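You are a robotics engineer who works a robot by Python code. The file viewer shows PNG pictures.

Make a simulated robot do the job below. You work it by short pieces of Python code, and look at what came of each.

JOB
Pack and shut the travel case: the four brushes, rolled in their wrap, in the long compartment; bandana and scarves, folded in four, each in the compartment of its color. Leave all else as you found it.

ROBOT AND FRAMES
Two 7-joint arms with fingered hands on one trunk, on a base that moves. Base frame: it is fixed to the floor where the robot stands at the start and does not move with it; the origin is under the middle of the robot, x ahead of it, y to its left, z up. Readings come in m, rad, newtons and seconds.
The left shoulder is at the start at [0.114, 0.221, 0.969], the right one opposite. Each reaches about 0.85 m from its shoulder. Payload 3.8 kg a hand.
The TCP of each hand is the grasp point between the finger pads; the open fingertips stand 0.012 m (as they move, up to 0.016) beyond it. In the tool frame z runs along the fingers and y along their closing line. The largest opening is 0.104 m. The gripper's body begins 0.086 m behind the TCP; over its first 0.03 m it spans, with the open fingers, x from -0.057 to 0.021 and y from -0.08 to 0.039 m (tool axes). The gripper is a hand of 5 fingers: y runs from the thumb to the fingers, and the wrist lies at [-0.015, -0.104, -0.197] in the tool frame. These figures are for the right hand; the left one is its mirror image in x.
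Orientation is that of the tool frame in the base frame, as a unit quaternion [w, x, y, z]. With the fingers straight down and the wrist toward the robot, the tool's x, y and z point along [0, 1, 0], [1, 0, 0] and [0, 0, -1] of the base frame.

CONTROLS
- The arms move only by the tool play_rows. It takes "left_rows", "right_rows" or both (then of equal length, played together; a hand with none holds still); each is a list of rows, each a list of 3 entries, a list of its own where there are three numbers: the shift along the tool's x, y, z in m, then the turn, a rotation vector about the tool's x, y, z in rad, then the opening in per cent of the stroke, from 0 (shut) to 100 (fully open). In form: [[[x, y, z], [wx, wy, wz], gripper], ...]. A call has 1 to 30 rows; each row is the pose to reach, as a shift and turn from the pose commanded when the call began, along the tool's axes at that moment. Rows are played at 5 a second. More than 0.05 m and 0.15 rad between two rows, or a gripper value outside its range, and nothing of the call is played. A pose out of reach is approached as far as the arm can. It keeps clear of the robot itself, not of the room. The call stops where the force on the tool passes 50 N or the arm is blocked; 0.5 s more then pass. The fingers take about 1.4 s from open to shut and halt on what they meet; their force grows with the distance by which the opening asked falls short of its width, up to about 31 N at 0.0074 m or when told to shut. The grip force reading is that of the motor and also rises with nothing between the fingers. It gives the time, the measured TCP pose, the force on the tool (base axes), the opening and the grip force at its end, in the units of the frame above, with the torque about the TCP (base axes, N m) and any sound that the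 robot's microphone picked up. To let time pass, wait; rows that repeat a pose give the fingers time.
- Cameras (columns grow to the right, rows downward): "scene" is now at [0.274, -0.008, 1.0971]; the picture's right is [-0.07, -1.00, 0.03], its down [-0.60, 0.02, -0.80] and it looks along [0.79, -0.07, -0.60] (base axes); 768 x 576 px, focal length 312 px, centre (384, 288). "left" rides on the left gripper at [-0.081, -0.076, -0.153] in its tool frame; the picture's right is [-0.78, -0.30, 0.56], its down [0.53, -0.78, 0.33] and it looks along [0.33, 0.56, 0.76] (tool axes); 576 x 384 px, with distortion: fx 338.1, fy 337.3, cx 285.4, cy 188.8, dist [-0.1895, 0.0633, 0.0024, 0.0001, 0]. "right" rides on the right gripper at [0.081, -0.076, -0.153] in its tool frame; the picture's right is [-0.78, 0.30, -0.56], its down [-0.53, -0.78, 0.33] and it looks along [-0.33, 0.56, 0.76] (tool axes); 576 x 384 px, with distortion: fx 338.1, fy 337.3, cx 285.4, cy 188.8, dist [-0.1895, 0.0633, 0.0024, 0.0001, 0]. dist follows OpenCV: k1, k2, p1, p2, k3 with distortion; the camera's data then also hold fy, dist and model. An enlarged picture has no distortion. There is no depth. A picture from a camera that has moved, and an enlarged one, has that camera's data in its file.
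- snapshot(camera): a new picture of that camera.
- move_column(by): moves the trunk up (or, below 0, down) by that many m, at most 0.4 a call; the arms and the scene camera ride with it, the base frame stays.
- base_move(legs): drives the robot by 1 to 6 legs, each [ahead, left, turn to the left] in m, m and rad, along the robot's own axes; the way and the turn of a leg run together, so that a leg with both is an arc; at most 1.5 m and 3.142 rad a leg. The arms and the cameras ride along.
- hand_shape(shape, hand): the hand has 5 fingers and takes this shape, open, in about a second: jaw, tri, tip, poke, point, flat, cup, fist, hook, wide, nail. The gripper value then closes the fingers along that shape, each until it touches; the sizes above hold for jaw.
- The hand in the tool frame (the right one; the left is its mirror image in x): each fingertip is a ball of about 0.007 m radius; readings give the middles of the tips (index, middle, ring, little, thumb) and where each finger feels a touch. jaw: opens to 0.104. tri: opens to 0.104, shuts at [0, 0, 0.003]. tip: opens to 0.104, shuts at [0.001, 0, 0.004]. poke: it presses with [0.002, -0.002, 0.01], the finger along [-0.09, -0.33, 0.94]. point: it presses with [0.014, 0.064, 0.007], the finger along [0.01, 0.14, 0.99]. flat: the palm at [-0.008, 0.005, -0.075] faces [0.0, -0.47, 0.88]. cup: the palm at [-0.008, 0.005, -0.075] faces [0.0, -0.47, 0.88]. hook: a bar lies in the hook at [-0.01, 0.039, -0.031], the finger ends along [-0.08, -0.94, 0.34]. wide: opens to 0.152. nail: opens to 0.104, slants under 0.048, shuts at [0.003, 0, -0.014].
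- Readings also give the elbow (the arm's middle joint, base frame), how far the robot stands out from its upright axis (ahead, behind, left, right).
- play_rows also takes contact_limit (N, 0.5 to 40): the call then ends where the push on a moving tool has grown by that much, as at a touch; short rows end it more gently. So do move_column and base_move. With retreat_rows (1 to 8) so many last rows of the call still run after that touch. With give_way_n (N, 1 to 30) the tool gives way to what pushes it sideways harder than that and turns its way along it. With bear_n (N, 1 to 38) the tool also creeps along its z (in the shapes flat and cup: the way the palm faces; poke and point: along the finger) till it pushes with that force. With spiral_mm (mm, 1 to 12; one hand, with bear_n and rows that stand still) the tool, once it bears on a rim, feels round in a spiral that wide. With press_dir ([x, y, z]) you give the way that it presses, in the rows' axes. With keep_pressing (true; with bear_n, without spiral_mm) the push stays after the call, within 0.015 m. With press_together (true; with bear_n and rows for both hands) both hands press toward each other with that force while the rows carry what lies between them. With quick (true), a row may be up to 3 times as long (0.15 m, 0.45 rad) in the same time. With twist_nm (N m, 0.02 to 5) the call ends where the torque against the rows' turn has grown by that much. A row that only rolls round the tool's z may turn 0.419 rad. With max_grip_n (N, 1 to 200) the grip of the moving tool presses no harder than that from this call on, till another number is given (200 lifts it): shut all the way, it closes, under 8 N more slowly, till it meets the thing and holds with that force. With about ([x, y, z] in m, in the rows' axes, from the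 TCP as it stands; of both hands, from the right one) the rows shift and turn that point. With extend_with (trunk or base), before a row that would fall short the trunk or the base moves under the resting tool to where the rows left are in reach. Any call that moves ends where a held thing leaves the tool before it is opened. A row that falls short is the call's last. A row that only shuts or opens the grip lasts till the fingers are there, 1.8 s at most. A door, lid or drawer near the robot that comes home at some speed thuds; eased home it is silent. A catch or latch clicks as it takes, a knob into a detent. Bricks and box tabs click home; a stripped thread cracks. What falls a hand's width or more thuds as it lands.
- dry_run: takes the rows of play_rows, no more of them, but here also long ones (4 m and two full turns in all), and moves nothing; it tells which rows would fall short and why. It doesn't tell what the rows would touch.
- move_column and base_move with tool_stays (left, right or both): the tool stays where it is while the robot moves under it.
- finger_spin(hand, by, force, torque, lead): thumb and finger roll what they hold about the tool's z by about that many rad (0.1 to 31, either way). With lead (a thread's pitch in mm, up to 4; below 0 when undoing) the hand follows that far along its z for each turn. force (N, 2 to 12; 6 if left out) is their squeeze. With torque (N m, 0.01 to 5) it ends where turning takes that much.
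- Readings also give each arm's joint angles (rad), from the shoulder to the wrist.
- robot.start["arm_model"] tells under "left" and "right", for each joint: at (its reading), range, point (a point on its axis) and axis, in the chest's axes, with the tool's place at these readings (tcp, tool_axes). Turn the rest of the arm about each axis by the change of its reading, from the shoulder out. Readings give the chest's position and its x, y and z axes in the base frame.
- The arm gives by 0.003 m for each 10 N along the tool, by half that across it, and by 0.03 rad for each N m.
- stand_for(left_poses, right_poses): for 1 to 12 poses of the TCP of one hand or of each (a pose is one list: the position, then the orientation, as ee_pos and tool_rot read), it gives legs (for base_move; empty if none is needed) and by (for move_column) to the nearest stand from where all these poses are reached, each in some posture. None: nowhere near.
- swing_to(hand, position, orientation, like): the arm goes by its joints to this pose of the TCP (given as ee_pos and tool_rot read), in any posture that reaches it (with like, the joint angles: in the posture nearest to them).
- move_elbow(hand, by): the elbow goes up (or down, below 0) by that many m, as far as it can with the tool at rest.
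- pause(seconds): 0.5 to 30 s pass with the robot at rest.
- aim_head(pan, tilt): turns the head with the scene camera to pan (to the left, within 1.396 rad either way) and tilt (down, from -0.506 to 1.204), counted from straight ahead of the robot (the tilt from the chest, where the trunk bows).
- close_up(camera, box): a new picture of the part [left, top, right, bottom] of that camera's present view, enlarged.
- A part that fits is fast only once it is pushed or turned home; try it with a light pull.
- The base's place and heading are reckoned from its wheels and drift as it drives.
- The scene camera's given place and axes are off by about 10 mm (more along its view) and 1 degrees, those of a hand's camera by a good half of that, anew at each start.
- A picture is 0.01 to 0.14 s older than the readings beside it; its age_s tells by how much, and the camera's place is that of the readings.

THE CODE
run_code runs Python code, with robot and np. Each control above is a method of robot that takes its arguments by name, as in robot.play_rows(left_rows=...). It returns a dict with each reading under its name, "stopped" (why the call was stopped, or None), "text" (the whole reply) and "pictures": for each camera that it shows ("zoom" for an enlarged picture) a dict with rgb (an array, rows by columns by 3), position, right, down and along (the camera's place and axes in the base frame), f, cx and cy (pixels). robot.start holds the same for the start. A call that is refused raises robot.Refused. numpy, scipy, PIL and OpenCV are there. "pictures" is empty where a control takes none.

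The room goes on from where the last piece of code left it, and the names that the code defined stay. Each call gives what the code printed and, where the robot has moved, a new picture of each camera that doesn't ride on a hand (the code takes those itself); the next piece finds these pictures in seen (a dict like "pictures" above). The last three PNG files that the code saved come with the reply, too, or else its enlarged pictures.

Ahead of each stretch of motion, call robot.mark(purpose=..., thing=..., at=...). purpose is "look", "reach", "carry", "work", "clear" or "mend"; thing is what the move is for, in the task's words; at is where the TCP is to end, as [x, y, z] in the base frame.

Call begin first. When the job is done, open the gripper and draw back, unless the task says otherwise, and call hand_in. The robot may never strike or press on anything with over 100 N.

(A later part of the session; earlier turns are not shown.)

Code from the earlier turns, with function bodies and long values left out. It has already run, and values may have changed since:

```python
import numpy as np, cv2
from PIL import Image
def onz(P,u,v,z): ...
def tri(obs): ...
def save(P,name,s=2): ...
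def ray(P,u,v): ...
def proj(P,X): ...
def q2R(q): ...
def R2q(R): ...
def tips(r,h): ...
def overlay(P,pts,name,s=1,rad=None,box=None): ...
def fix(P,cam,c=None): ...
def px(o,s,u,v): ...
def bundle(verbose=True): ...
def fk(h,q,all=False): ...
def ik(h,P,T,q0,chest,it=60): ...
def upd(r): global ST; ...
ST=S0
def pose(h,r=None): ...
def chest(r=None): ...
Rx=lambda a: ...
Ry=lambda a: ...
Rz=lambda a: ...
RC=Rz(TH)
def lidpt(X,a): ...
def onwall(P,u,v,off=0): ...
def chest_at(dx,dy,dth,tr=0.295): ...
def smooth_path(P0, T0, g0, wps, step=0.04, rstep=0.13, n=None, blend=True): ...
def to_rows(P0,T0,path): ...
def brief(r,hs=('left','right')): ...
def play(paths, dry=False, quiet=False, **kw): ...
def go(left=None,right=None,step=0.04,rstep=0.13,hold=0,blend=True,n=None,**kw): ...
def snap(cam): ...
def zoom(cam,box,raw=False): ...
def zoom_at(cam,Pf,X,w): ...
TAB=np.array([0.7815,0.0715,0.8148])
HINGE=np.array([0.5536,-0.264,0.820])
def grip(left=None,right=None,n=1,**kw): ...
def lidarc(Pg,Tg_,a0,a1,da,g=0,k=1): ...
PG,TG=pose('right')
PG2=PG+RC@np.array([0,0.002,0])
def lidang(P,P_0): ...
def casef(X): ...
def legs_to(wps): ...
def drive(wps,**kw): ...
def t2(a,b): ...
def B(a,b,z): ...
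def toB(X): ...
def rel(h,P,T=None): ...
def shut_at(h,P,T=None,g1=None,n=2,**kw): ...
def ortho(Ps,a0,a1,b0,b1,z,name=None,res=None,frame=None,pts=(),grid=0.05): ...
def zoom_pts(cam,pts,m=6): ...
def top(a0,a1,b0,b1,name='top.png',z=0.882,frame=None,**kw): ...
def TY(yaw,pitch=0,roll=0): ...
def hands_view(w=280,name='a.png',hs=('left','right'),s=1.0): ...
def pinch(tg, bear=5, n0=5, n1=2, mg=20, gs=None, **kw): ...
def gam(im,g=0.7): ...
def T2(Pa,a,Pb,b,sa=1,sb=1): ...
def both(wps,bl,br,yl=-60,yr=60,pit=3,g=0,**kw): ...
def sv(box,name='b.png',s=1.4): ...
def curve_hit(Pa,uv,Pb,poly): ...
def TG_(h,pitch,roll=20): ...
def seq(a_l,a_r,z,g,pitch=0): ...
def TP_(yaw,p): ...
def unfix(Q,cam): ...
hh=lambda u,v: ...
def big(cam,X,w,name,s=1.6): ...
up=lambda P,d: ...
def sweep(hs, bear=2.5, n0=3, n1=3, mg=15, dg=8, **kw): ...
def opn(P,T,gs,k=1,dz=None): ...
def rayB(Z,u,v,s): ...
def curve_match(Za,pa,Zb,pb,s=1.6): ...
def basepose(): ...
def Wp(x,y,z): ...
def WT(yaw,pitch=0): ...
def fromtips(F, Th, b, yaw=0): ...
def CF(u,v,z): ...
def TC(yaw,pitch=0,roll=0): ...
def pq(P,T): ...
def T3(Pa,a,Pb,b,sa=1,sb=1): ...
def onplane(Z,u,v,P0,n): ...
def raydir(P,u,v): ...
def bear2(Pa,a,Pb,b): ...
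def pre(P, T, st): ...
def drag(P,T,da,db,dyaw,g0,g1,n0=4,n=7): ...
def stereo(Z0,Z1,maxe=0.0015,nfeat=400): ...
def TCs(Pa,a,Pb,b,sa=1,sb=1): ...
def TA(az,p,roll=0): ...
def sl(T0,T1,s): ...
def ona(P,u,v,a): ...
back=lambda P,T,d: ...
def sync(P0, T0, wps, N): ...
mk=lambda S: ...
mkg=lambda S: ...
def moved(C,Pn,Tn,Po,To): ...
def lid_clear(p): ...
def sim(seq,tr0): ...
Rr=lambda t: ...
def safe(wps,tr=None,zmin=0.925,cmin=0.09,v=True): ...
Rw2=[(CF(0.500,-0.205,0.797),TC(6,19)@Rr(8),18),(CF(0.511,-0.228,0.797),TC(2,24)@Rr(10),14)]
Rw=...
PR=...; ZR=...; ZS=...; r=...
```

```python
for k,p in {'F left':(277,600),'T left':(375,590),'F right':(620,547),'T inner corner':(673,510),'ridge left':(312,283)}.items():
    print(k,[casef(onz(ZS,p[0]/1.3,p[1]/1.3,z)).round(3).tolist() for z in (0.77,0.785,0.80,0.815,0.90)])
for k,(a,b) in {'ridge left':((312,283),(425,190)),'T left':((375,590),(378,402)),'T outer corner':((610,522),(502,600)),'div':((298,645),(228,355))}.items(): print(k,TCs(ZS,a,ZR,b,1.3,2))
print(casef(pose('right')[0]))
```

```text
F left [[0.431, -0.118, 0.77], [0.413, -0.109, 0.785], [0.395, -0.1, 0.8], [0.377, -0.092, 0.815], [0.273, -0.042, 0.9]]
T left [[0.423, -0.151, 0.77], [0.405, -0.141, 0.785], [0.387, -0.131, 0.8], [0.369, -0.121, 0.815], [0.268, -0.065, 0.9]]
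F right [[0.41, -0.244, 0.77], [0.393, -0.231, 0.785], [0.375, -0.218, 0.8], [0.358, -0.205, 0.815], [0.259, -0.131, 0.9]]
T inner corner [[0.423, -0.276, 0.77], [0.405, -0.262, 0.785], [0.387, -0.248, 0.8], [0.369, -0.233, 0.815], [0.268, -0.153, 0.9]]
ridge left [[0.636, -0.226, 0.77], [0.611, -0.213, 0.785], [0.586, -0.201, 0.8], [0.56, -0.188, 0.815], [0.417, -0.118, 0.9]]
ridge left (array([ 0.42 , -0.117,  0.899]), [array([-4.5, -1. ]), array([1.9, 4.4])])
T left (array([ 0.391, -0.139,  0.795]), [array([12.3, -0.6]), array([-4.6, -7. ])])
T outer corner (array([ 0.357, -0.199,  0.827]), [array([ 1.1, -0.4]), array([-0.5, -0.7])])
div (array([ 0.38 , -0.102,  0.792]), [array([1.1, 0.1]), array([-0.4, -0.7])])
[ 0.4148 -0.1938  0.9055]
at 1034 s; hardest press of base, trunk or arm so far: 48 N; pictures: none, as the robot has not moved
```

```python
Rw=[(CF(0.403,-0.212,0.90),TC(2,-14)@Rr(4),0),(CF(0.425,-0.21,0.868),TC(2,-10)@Rr(4),0),(CF(0.465,-0.206,0.828),TC(2,0)@Rr(4),0),(CF(0.497,-0.202,0.797),TC(0,12)@Rr(4),0)]
Rw2=[(CF(0.505,-0.203,0.803),TC(0,24)@Rr(4),26),(CF(0.505,-0.205,0.83),TC(0,28)@Rr(4),26),(CF(0.485,-0.2,0.87),TC(0,24)@Rr(4),20)]
for tr in (0.139,0.16): print(tr,safe(Rw,tr),safe(Rw+Rw2,tr))
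r=go(right=Rw,dry=True)
if safe(Rw) and 'every row' in r['text']:
    robot.mark(purpose='carry',thing='pink scarf',at=[float(v) for v in Rw[-1][0]])
    r=go(right=Rw,step=0.009,rstep=0.07,contact_limit=4)
    el=np.array(r['right_elbow']);print(casef(el),lid_clear(el))
    ZS=big('scene',CF(0.46,-0.19,0.79),130,'a.png',1.3)
    PR=snap('right');ZR=zoom_at('right',PR,CF(0.46,-0.19,0.78),500)
    Image.fromarray(gam(ZR['rgb'])).resize((1152,768),Image.LANCZOS).save('b.png')
```

```text
elbow zmin 0.957 lid 0.140 wrist-lid 0.112 err 0.0003
elbow zmin 0.927 lid 0.096 wrist-lid 0.107 err 0.0003
0.139 True True
elbow zmin 0.984 lid 0.155 wrist-lid 0.112 err 0.0002
elbow zmin 0.949 lid 0.108 wrist-lid 0.107 err 0.0003
0.16 True True
every row is in reach
right fingertips at the last pose, as now bent (base frame): [[1.045, -0.116, 0.795], [1.046, -0.132, 0.796], [1.042, -0.149, 0.8], [1.042, -0.163, 0.813], [1.031, -0.121, 0.795]]
elbow zmin 0.957 lid 0.140 wrist-lid 0.112 err 0.0003
t 1040.5 stopped: None 
  right [1.0375, -0.1214, 0.7954] F [0.3, -0.6, -0.3] w 0.0049 gf 17.7 q [1.464, 0.4, -0.731, 0.593, 0.82, -0.775, -0.093] el [0.5641, -0.1163, 0.9706] []
  NOTE: right joints allow a turn about the tool's z of: [0.873, -0.175] | hardest press of base, trunk or arm so far: 48 N | stops so far: 1
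[ 0.0275 -0.1556  0.9706] 0.15942625168454094
at 1041 s; hardest press of base, trunk or arm so far: 48 N; pictures: scene, a.png, b.png
```

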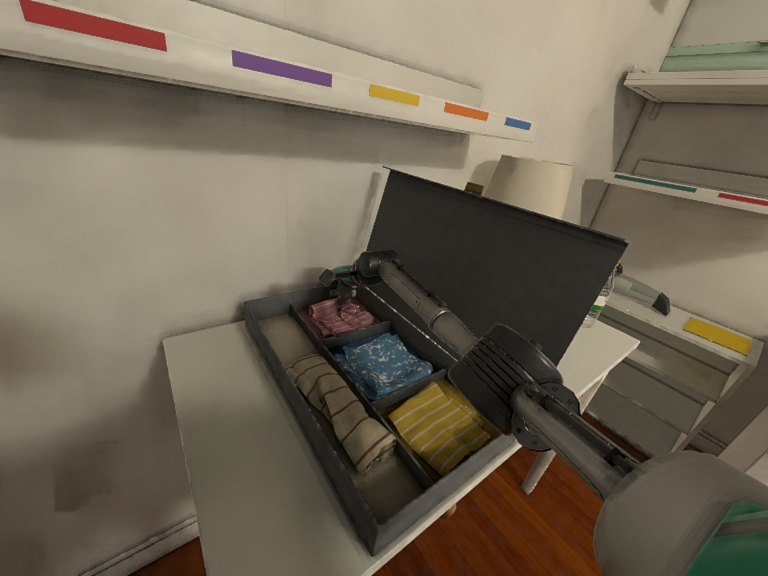

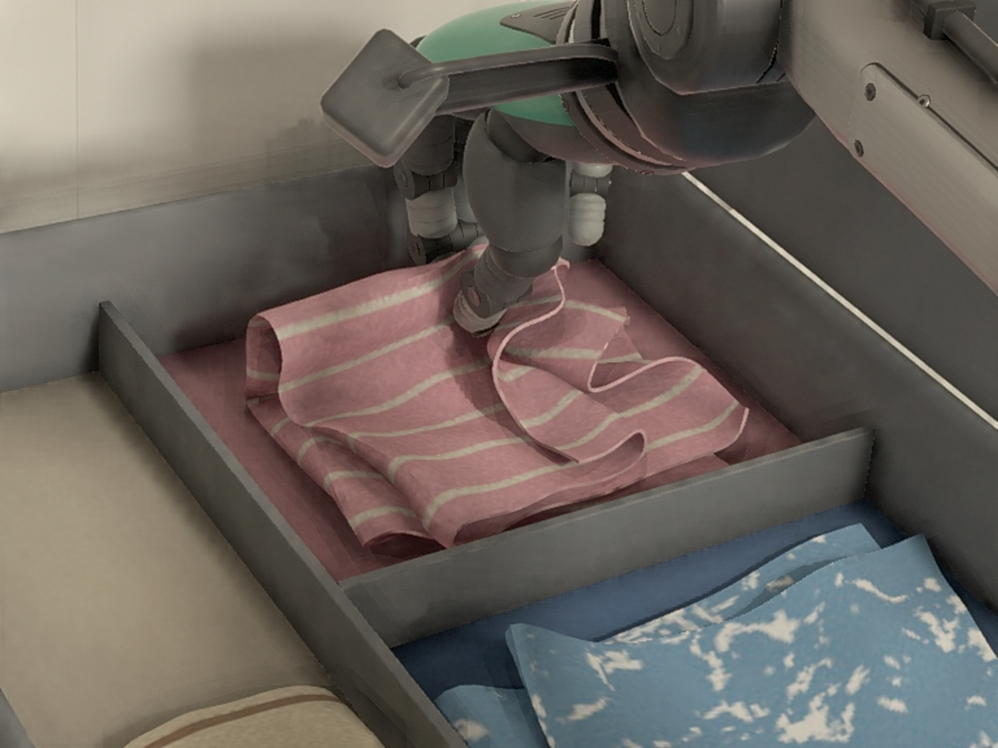

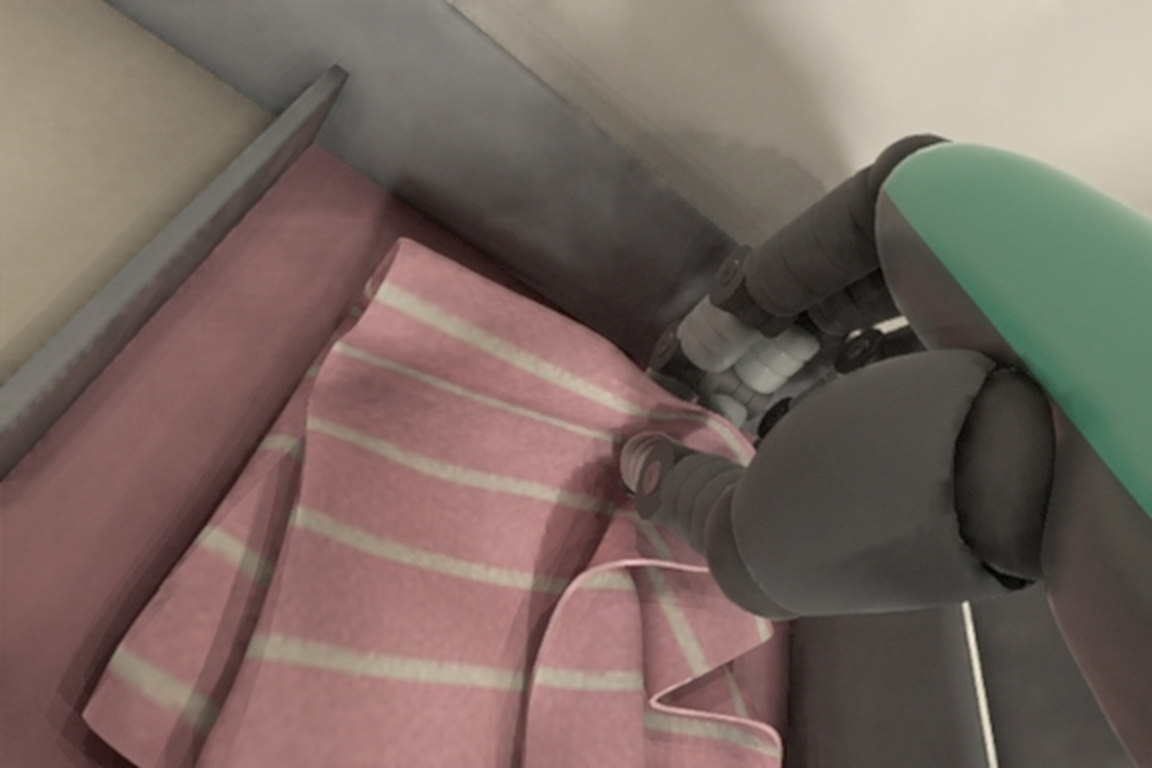

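```python
Rw2=[(CF(0.504,-0.203,0.803),TC(0,20)@Rr(4),28),(CF(0.508,-0.205,0.822),TC(0,24)@Rr(4),28),(CF(0.48,-0.195,0.865),TC(0,14)@Rr(4),20)]
r=go(right=Rw2,dry=True)
if safe(Rw2) and 'every row' in r['text']:
    robot.mark(purpose='clear',thing='pink scarf',at=[float(v) for v in Rw2[-1][0]])
    r=grip(right=27,contact_limit=4)
    r=go(right=Rw2,step=0.01,rstep=0.07,contact_limit=3)
    el=np.array(r['right_elbow']);print(casef(el),lid_clear(el))
    ZS=big('scene',CF(0.46,-0.19,0.78),120,'a.png',1.3)
    PR=snap('right');ZR=zoom_at('right',PR,CF(0.46,-0.19,0.775),440)
    Image.fromarray(gam(ZR['rgb'])).resize((1152,768),Image.LANCZOS).save('b.png')
    Zt=top(0.36,0.57,-0.31,-0.08,'c.png',z=0.775,frame=CF)
```

```text
every row is in reach
right fingertips at the last pose, as now bent (base frame): [[1.027, -0.11, 0.865], [1.027, -0.126, 0.865], [1.023, -0.143, 0.869], [1.023, -0.157, 0.882], [1.012, -0.115, 0.864]]
elbow zmin 0.935 lid 0.113 wrist-lid 0.108 err 0.0001
t 1041.8 stopped: None 
  right [1.0373, -0.1218, 0.7954] F [0.0, -0.1, -1.1] w 0.0286 gf 0.1 q [1.464, 0.401, -0.733, 0.593, 0.82, -0.775, -0.093] el [0.5641, -0.1163, 0.9706] []
  NOTE: right joints allow a turn about the tool's z of: [0.873, -0.175] | hardest press of base, trunk or arm so far: 48 N | stops so far: 1
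t 1045.8 stopped: None 
  right [1.0169, -0.1144, 0.8652] F [0.0, 0.5, 0.2] w 0.021 gf 0.1 q [1.442, 0.562, -0.768, 0.953, 0.801, -0.925, 0.099] el [0.5417, -0.1591, 0.9679] []
  NOTE: right joints allow a turn about the tool's z of: [1.222, -0.524] | hardest press of base, trunk or arm so far: 48 N | stops so far: 1
[ 0.0014 -0.1962  0.9679] 0.11937336604613828
at 1046 s; hardest press of base, trunk or arm so far: 48 N; pictures: scene, a.png, b.png, c.png
```

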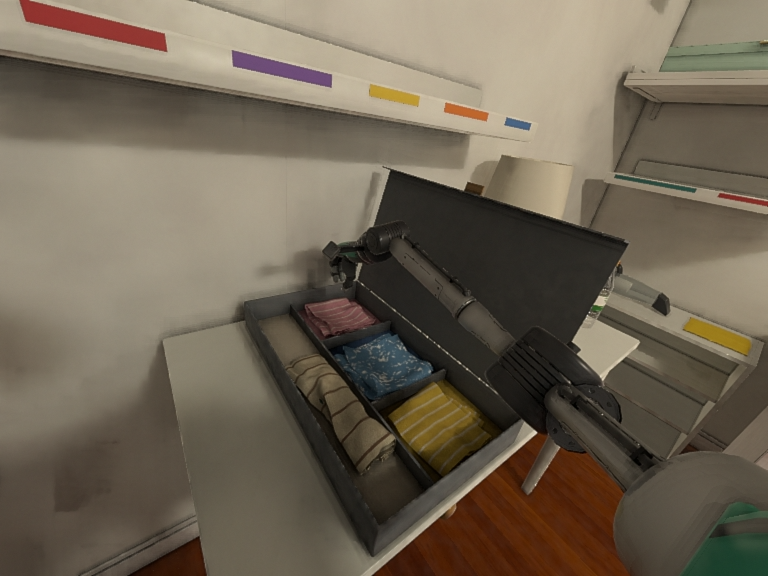

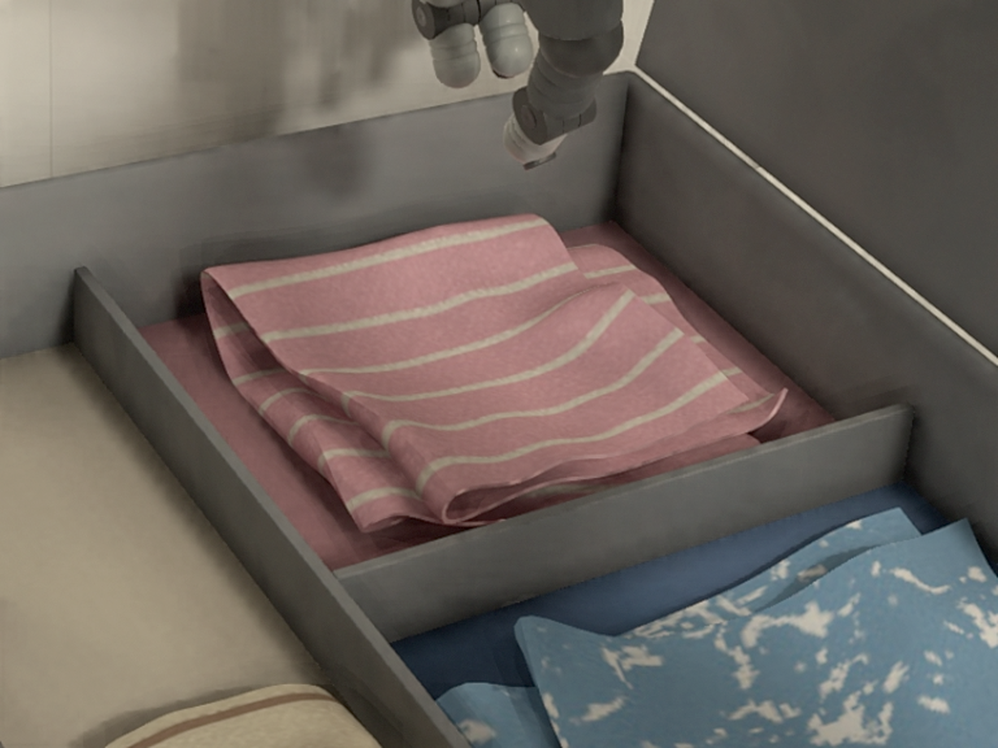

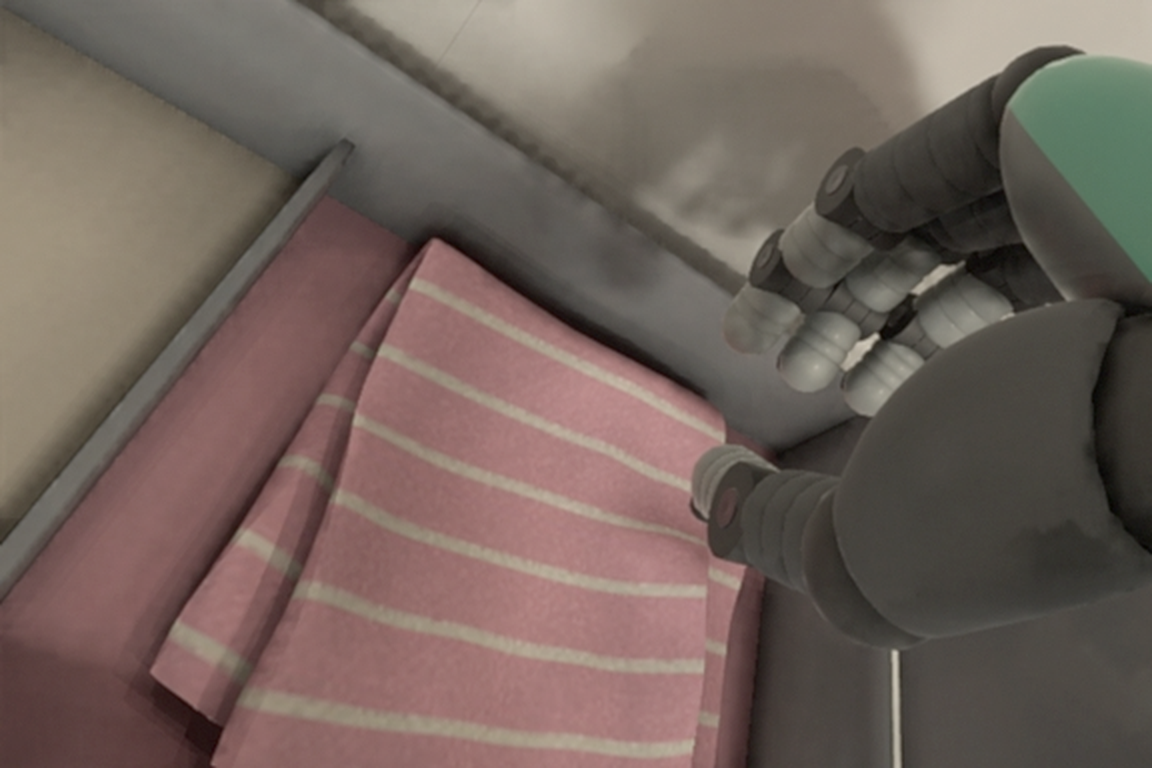

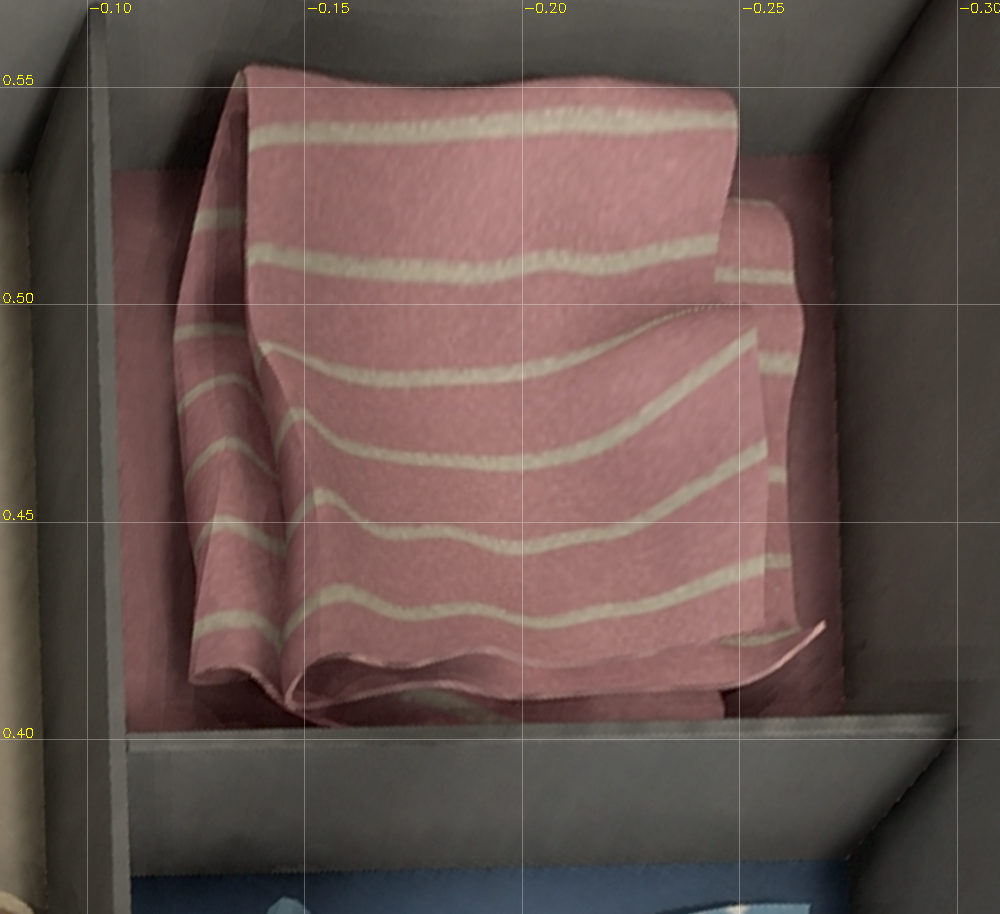

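```python
print('HINGE',HINGE,casef(HINGE),'TAB',TAB,casef(TAB),'PG2',PG2,casef(PG2)); print((RC.T@TG).round(3))
for a in (0,45,90,99.5): print(a,casef(lidpt(PG2,a)).round(3),casef(lidpt(TAB,a)).round(3))
ZS=big('scene',lidpt(TAB,99.5)+[0.01,0.015,0],70,'a.png',1.3)
print(ST['text'])
```

```text
HINGE [ 0.5536 -0.264   0.82  ] [ 0.0039 -0.3017  0.82  ] TAB [0.7815 0.0715 0.8148] [0.2607 0.0122 0.8148] PG2 [0.7784 0.0764 0.818 ] [0.2581 0.0173 0.818 ]
[[-0.008  1.     0.004]
 [ 0.816  0.009 -0.577]
 [-0.578 -0.001 -0.816]]
0 [0.258 0.017 0.818] [0.261 0.012 0.815]
45 [ 0.258 -0.075  1.044] [ 0.261 -0.076  1.038]
90 [ 0.258 -0.3    1.139] [ 0.261 -0.297  1.134]
99.5 [ 0.258 -0.352  1.135] [ 0.261 -0.348  1.13 ]
time: 1045.8
left_ee_pos: [0.7914, 0.441, 1.0274]
left_tool_rot: [0.35, 0.843, 0.375, 0.158]
left_wrist_force: [0.4, -0.1, 0.0]
left_moment: [-0.02, -0.01, -0.03]
left_gripper_width: 0.0299
left_grip_force: 0.1
left_shape: jaw
left_fingertips: [[-0.0058, 0.0229, 0.0037], [0.0108, 0.0225, 0.0037], [0.0285, 0.0233, -0.0015], [0.0436, 0.0256, -0.012], [-0.0006, -0.0221, 0.0029]]
left_joint angles: [0.314, 1.749, -0.014, 2.016, -0.148, 0.302, 1.868]
left_elbow: [0.3348, 0.7092, 1.1016]
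right_ee_pos: [1.0169, -0.1144, 0.8652]
right_tool_rot: [0.109, 0.674, 0.727, 0.07]
right_wrist_force: [0.0, 0.5, 0.2]
right_moment: [-0.02, 0.01, -0.01]
right_gripper_width: 0.021
right_grip_force: 0.1
right_shape: jaw
right_fingertips: [[0.0057, 0.0165, 0.0038], [-0.0105, 0.0169, 0.0045], [-0.0276, 0.0179, -0.0008], [-0.0415, 0.0196, -0.0122], [-0.0004, -0.0177, 0.0022]]
right_joint angles: [1.442, 0.562, -0.768, 0.953, 0.801, -0.925, 0.099]
right_elbow: [0.5417, -0.1591, 0.9679]
right joints allow a turn about the tool's z of: [1.222, -0.524]
trunk travel left (down, up): [-0.139, 0.317]
robot x, y, heading: [0.2193, 0.2024, -0.009]
stands out: [0.851, 0.374, 0.579, 0.431]
chest position: [0.2632, 0.2024, 1.0595]
chest axes: [[0.9656, -0.0088, -0.2598], [0.0091, 1.0, 0.0], [0.2598, -0.0023, 0.9657]]
head pan, tilt: [-0.522, 0.243]
hardest press of base, trunk or arm so far: 48 N
stops so far: 1
at 1046 s; hardest press of base, trunk or arm so far: 48 N; pictures: a.png
```

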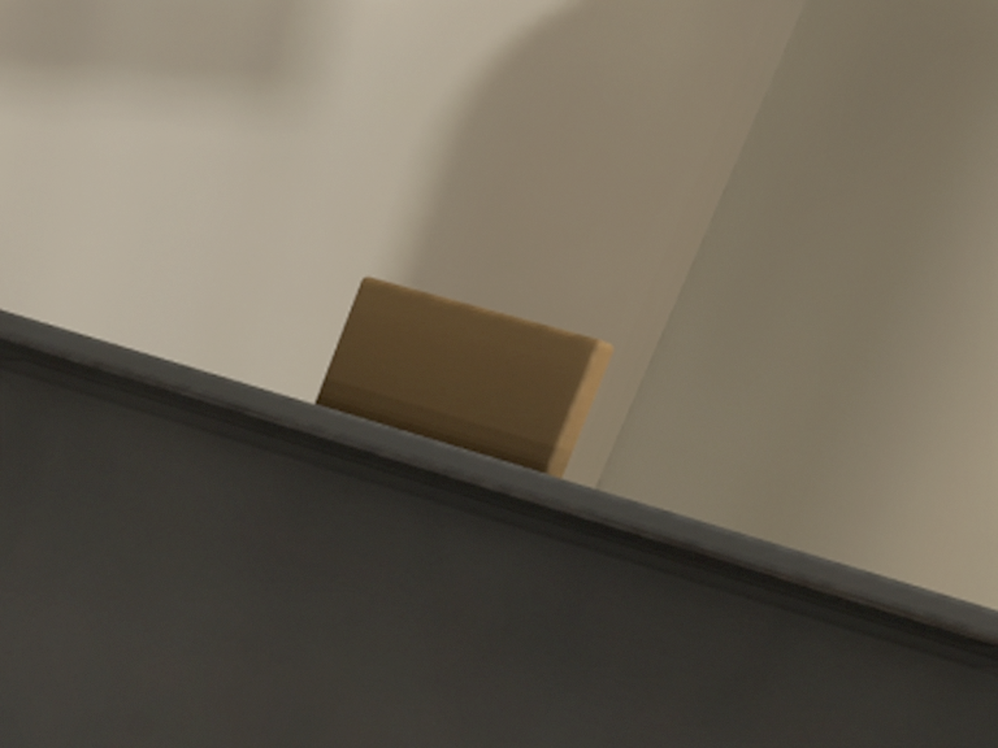

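```python
HV,HZ,TU=-0.290,0.820,0.275
def fork(th,phi,p,R=0.313,off=0.0):
    d=np.array([0,np.cos(np.radians(th)),np.sin(np.radians(th))]);n=np.array([0,-d[2],d[1]])
    c=np.array([TU,HV,HZ])+R*d+off*n
    return CF(*c),TC(90,p,th+phi-90)
def lid_dist(pw,th):
    c=casef(pw);d=np.array([np.cos(np.radians(th)),np.sin(np.radians(th))]);n0=np.array([HV,HZ])
    t=np.clip((c[1:]-n0)@d,0,0.305);u=np.clip(c[0],0.012,0.55)
    return float(np.linalg.norm(c-np.r_[u,n0+t*d]))
res=[]
ths=np.linspace(99.5,0,12)
for x in (0.16,0.21):
 for y in (0.04,0.10,0.15,0.2):
  for hd in (-10,0):
   for tr in (0.24,0.295):
    c=chest_at(x,y,hd,tr);q=np.array([1.1,0.9,-0.7,1.4,1.0,-1.0,-0.3]);em=0;q4=9;cl=9;fl=9
    for th in ths:
        s=1-th/99.5;P,T=fork(th,0+36*s,30)
        q,e,el=ik('right',P,T,q,c);em=max(em,e);q4=min(q4,q[3]);w=P+T@np.array([-0.015,-0.104,-0.197])
        cl=min(cl,lid_dist(el,th));fl=min(fl,min(lid_dist(el+(w-el)*k,th) for k in(0.25,.5,.75,1)))
    res.append((x,y,hd,tr,round(em,4),round(q4,2),round(cl,3),round(fl,3)))
for r_ in res:
    if r_[4]<0.002: print(r_)
```

```text
(0.16, 0.04, 0, 0.24, np.float64(0.0002), np.float64(0.52), 0.123, 0.101)
(0.21, 0.04, 0, 0.24, np.float64(0.0002), np.float64(0.98), 0.13, 0.108)
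(0.21, 0.04, 0, 0.295, np.float64(0.0003), np.float64(0.59), 0.149, 0.125)
(0.21, 0.1, -10, 0.24, np.float64(0.0001), np.float64(0.43), 0.121, 0.099)
(0.21, 0.1, 0, 0.24, np.float64(0.0002), np.float64(0.86), 0.101, 0.081)
(0.21, 0.1, 0, 0.295, np.float64(0.0002), np.float64(0.77), 0.13, 0.108)
(0.21, 0.15, 0, 0.24, np.float64(0.0002), np.float64(0.51), 0.1, 0.08)
(0.21, 0.15, 0, 0.295, np.float64(0.0005), np.float64(0.19), 0.13, 0.107)
at 1046 s; hardest press of base, trunk or arm so far: 48 N; pictures: none, as the robot has not moved
```

```python
Rw=[(CF(0.43,-0.14,0.905),TC(5,8),30),(CF(0.39,-0.10,0.935),TC(12,2),40)]
ok=safe(Rw)
sim([(Rw[0][0],Rw[0][1],0.139),(Rw[1][0],Rw[1][1],0.139),(None,None,0.29),(CF(0.30,-0.11,1.04),TC(48,22),0.29),(CF(0.26,-0.16,1.14),TC(78,30),0.29),(CF(0.255,-0.21,1.195),TC(90,30,8),0.29)],0.139)
r=go(right=Rw,dry=True)
if ok and 'every row' in r['text']:
    robot.mark(purpose='clear',thing='pink scarf',at=[float(v) for v in Rw[-1][0]])
    r=go(right=Rw,step=0.025)
    el=np.array(r['right_elbow']);print(casef(el),lid_clear(el))
    r=upd(robot.move_column(by=0.15,tool_stays='both'));brief(r)
    el=np.array(r['right_elbow']);print(casef(el),lid_clear(el),r['trunk travel left (down, up)'])
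```

```text
elbow zmin 0.962 lid 0.097 wrist-lid 0.134 err 0.0001
[ 0.43  -0.14   0.905] 0.139 err 0.0002 q [ 1.46  0.65 -0.74  1.26  0.9  -1.21  0.17] el [-0.002 -0.219  0.969] lid 0.097 wrist-lid 0.17
[ 0.39  -0.1    0.935] 0.139 err 0.0001 q [ 1.51  0.65 -0.74  1.36  1.   -1.41  0.14] el [ 0.002 -0.219  0.981] lid 0.099 wrist-lid 0.204
[ 0.39  -0.1    0.935] 0.29 err 0.0 q [ 1.18  0.49 -0.86  0.96  0.97 -1.   -0.03] el [-0.043 -0.172  1.11 ] lid 0.175 wrist-lid 0.204
[ 0.3  -0.11  1.04] 0.29 err 0.0 q [ 0.97  0.93 -0.67  1.58  1.44 -0.97 -0.67] el [-0.138 -0.268  1.114] lid 0.166 wrist-lid 0.164
[ 0.26 -0.16  1.14] 0.29 err 0.0 q [ 1.15  0.98 -0.57  1.47  1.74 -1.37 -1.3 ] el [-0.136 -0.28   1.154] lid 0.163 wrist-lid 0.198
[ 0.255 -0.21   1.195] 0.29 err 0.0 q [ 1.38  0.89 -0.56  1.09  1.82 -1.68 -1.57] el [-0.104 -0.266  1.188] lid 0.153 wrist-lid 0.231
every row is in reach
right fingertips at the last pose, as now bent (base frame): [[0.935, -0.019, 0.933], [0.94, -0.035, 0.933], [0.946, -0.051, 0.937], [0.951, -0.064, 0.949], [0.903, -0.035, 0.933]]
t 1047.5 stopped: None 
  right [0.9197, -0.0297, 0.9368] F [0.1, -1.0, -0.1] w 0.0412 gf 0.0 q [1.503, 0.639, -0.763, 1.319, 1.014, -1.386, 0.129] el [0.5366, -0.1788, 0.9923] []
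  NOTE: right joints allow a turn about the tool's z of: [1.92, -1.047] | hardest press of base, trunk or arm so far: 48 N | stops so far: 1
[-0.0055 -0.2154  0.9923] 0.10547629158699352
t 1051.0 stopped: None 
  left [0.7911, 0.441, 1.027] F [0.4, -0.6, 0.1] w 0.0299 gf 0.0 q [-1.155, 1.864, 0.819, 1.752, 0.794, 0.408, 0.714] el [0.3607, 0.6948, 1.2299] []
  right [0.9199, -0.0293, 0.9352] F [-0.2, -0.8, -0.5] w 0.0413 gf 0.1 q [1.187, 0.492, -0.88, 0.944, 0.995, -1.0, -0.038] el [0.495, -0.1414, 1.1115] []
  NOTE: hardest press of base, trunk or arm so far: 48 N | stops so far: 1
[-0.0436 -0.1744  1.1115] 0.17323897264612695 [-0.289, 0.167]
at 1051 s; hardest press of base, trunk or arm so far: 48 N; pictures: scene
```

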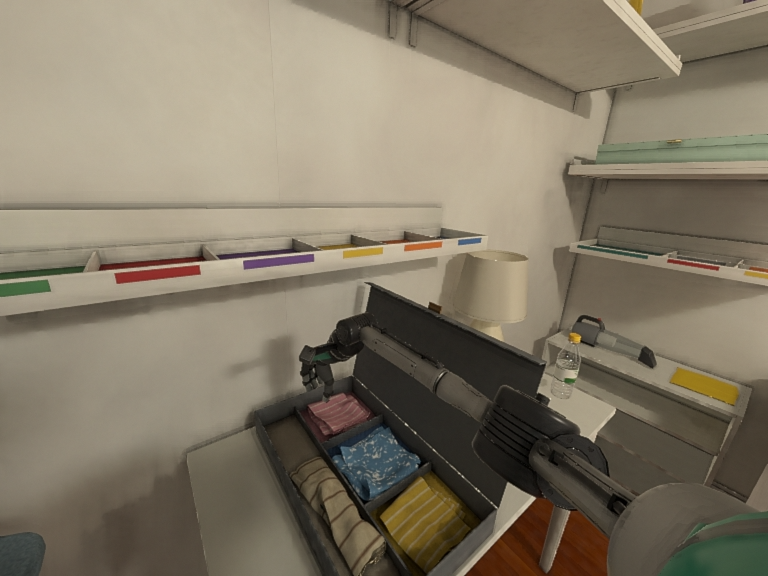

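```python
ZS=big('scene',CF(0.27,-0.14,0.78),260,'a.png',1.5)
Zt=top(0.02,0.57,-0.32,0.03,'b.png',z=0.78,frame=CF)
PR=snap('right');Image.fromarray(gam(PR['rgb'])).resize((1152,768),Image.LANCZOS).save('c.png')
```

```text
at 1051 s; hardest press of base, trunk or arm so far: 48 N; pictures: a.png, b.png, c.png
```

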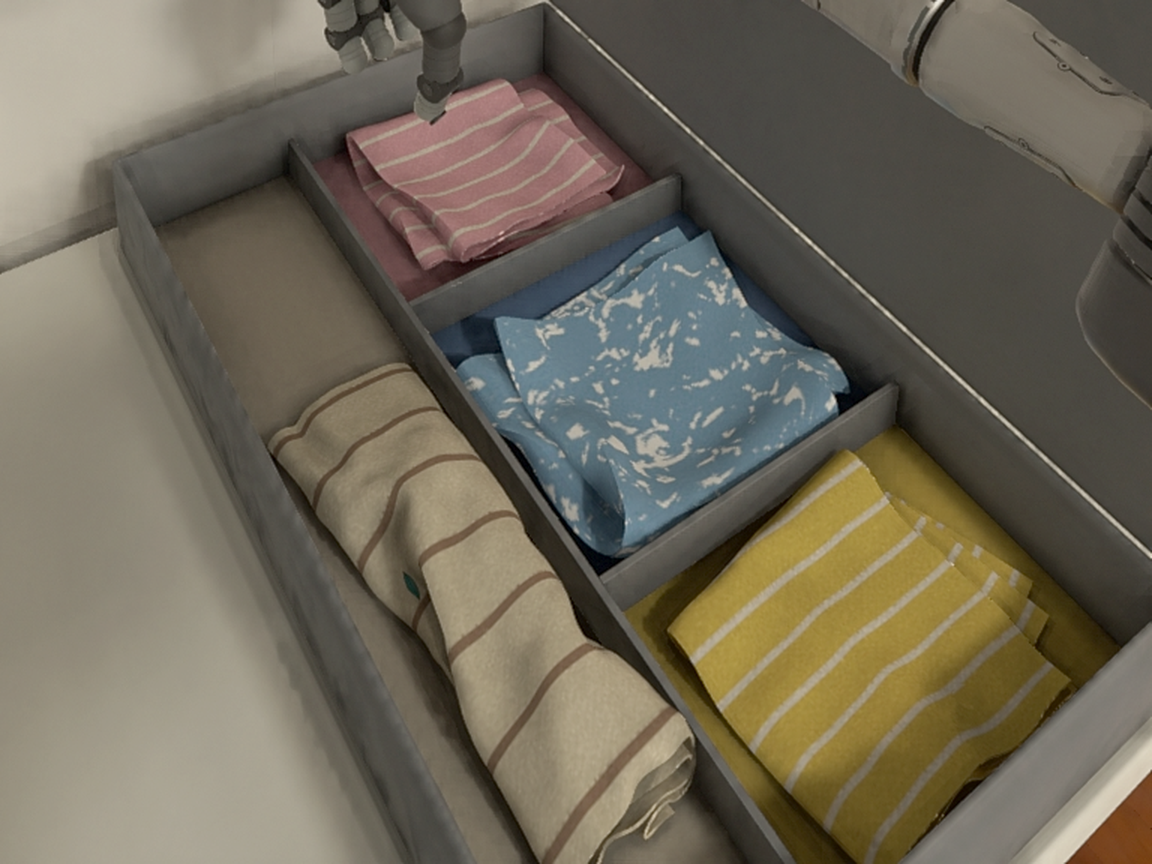

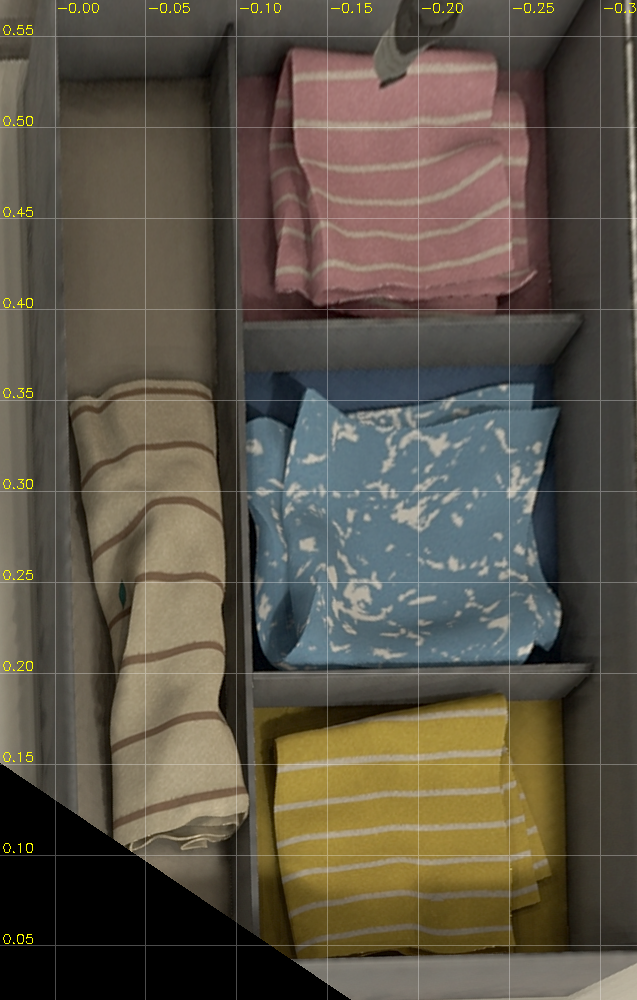

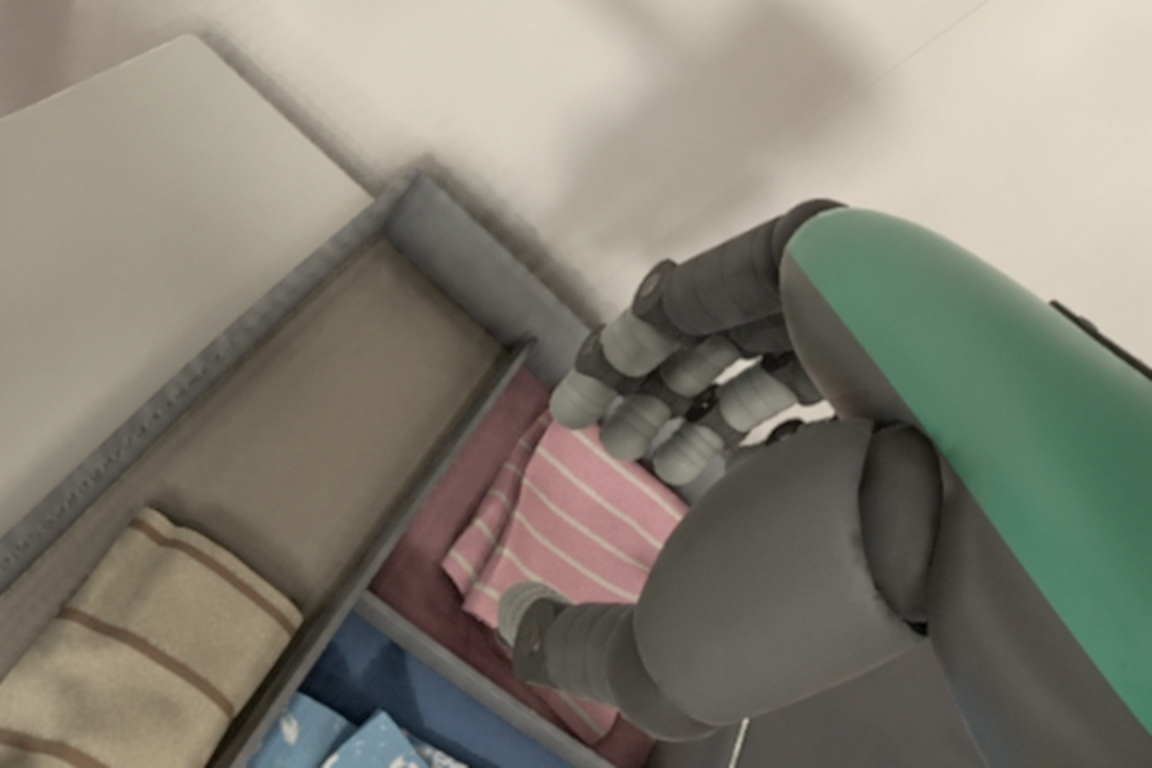

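```python
Rw=[(CF(0.30,-0.11,1.04),TC(48,22),40),(CF(0.265,-0.16,1.14),TC(78,30),40),(CF(0.262,-0.205,1.19),TC(90,30,6),40)]
r=go(right=Rw,dry=True)
if safe(Rw) and 'every row' in r['text']:
    robot.mark(purpose='reach',thing='lid of the travel case',at=[float(v) for v in CF(0.275,-0.34,1.135)])
    r=go(right=Rw,step=0.03,rstep=0.11)
    el=np.array(r['right_elbow']);print(casef(el),lid_clear(el),lid_clear(el+[0,-0.065,0]),lid_clear(el+[0,-0.127,0]))
    if min(lid_clear(el+[0,-d,0]) for d in(0,0.04,0.08,0.127))>0.105:
        r=drive([(0.219,0.075,-0.5)])
        brief(r,['right']);print(casef(pose('right')[0]))
        ZS=big('scene',CF(0.275,-0.34,1.15),110,'a.png',1.3)
        PR=snap('right');ZR=zoom_at('right',PR,CF(0.275,-0.34,1.14),300)
        Image.fromarray(gam(ZR['rgb'])).resize((1152,768),Image.LANCZOS).save('b.png')
```

```text
every row is in reach
right fingertips at the last pose, as now bent (base frame): [[0.795, -0.116, 1.188], [0.809, -0.115, 1.197], [0.822, -0.116, 1.208], [0.829, -0.115, 1.227], [0.804, -0.171, 1.186]]
elbow zmin 1.105 lid 0.149 wrist-lid 0.163 err 0.0000
t 1054.3 stopped: None 
  right [0.8022, -0.1432, 1.1904] F [-0.5, -0.1, -0.7] w 0.0413 gf 0.0 q [1.401, 0.867, -0.583, 1.086, 1.785, -1.674, -1.578] el [0.4446, -0.2323, 1.1891] []
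  NOTE: right joints allow a turn about the tool's z of: [4.363, -1.396] | hardest press of base, trunk or arm so far: 48 N | stops so far: 1
[-0.1019 -0.2605  1.1891] 0.1543191940374104 0.13655871968907965 0.1469509814680891
base [0.2154, 0.0765, -0.005] None t 1056.1
t 1056.1 stopped: None 
  right [0.8027, -0.2705, 1.1903] F [-0.4, 0.1, 0.1] w 0.0413 gf 0.1 q [1.4, 0.869, -0.583, 1.089, 1.782, -1.669, -1.578] el [0.4499, -0.3584, 1.1904] []
  NOTE: hardest press of base, trunk or arm so far: 48 N | stops so far: 1
[ 0.2514 -0.3304  1.1903]
at 1056 s; hardest press of base, trunk or arm so far: 48 N; pictures: scene, a.png, b.png
```

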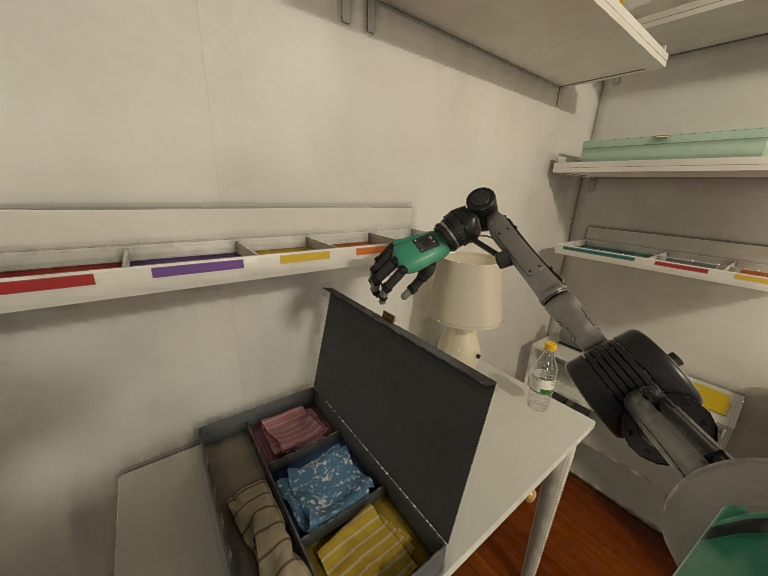

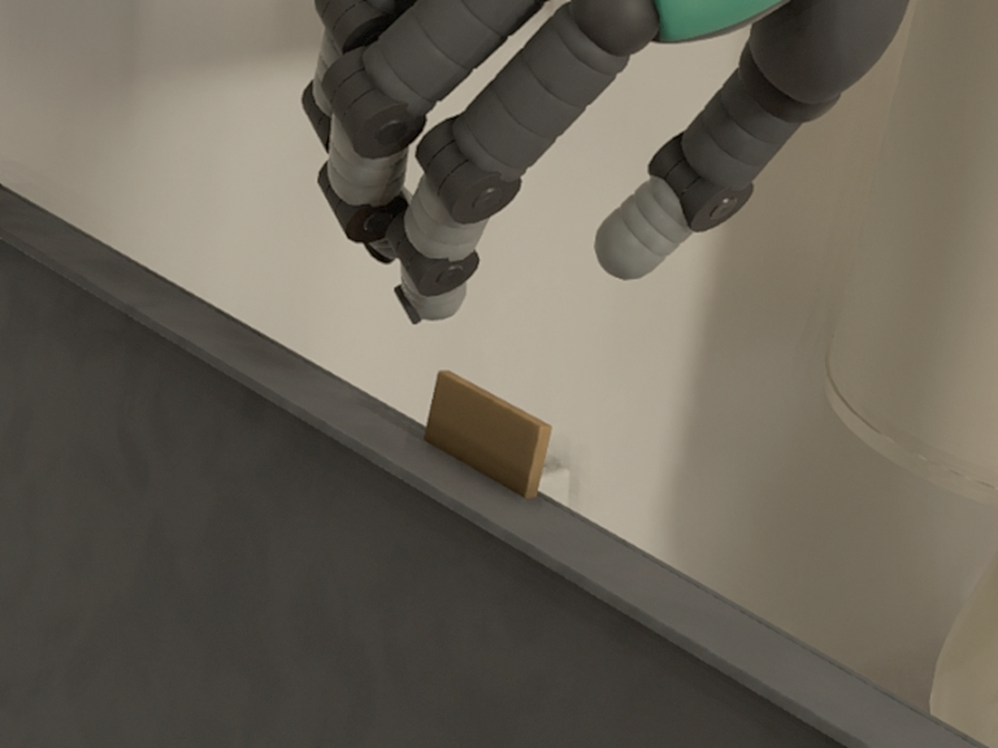

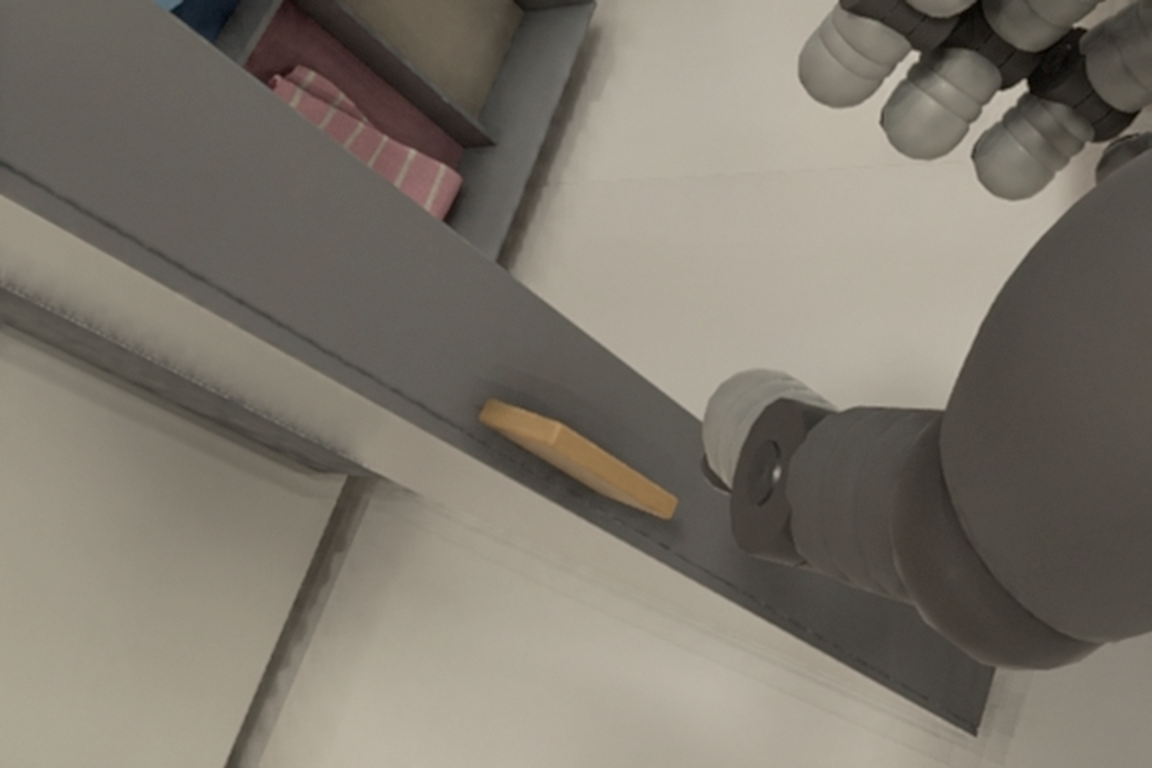

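```python
pp={'top near in':((543,428),(562,422)),'top near out':((551,427),(553,445)),'top far in':((439,373),(678,498)),'top far out':((446,371),(671,519)),'root near in':((527,497),(489,399)),'root near out':((536,495),(479,419)),'index':((433,290),(848,58)),'thumb':((632,243),(760,425))}
M={}
for k,(a,b) in pp.items():
    X_,e=tri([(ZS,a[0]/1.3,a[1]/1.3),(ZR,b[0]/2,b[1]/2)]);M[k]=casef(X_);print(k,M[k].round(4),e)
print([casef(t).round(4).tolist() for t in tips(ST,'right')])
Zt=top(0.0,0.58,-0.34,0.05,'a.png',z=0.82,frame=CF)
PRf=snap('right');Image.fromarray(gam(PRf['rgb'])).resize((1152,768),Image.LANCZOS).save('b.png')
ZS4=big('scene',CF(0.05,-0.32,0.97),260,'c.png',1.3)
```

```text
top near in [ 0.2747 -0.3525  1.1344] [array([-0.9, -1.8]), array([-1.8, -0.1])]
top near out [ 0.276  -0.356   1.1333] [array([-0.7, -1.3]), array([-1.4, -0.1])]
top far in [ 0.3149 -0.3516  1.134 ] [array([-0.8, -2.1]), array([-1.8, -0.2])]
top far out [ 0.3166 -0.3551  1.1329] [array([-0.5, -1.2]), array([-1.1, -0.1])]
root near in [ 0.2748 -0.3493  1.1174] [array([-0.3, -0.5]), array([-0.5, -0. ])]
root near out [ 0.2755 -0.3527  1.1166] [array([0.1, 0.2]), array([0.2, 0. ])]
index [ 0.2487 -0.3009  1.187 ] [array([-1.2, -4. ]), array([-3.5, -0.5])]
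thumb [ 0.2539 -0.3584  1.1849] [array([-0.4, -1.1]), array([-1.2, -0.2])]
[[0.248, -0.302, 1.1864], [0.2627, -0.3023, 1.1956], [0.275, -0.3047, 1.2071], [0.2827, -0.3038, 1.225], [0.253, -0.3578, 1.1844]]
at 1056 s; hardest press of base, trunk or arm so far: 48 N; pictures: a.png, b.png, c.png
```

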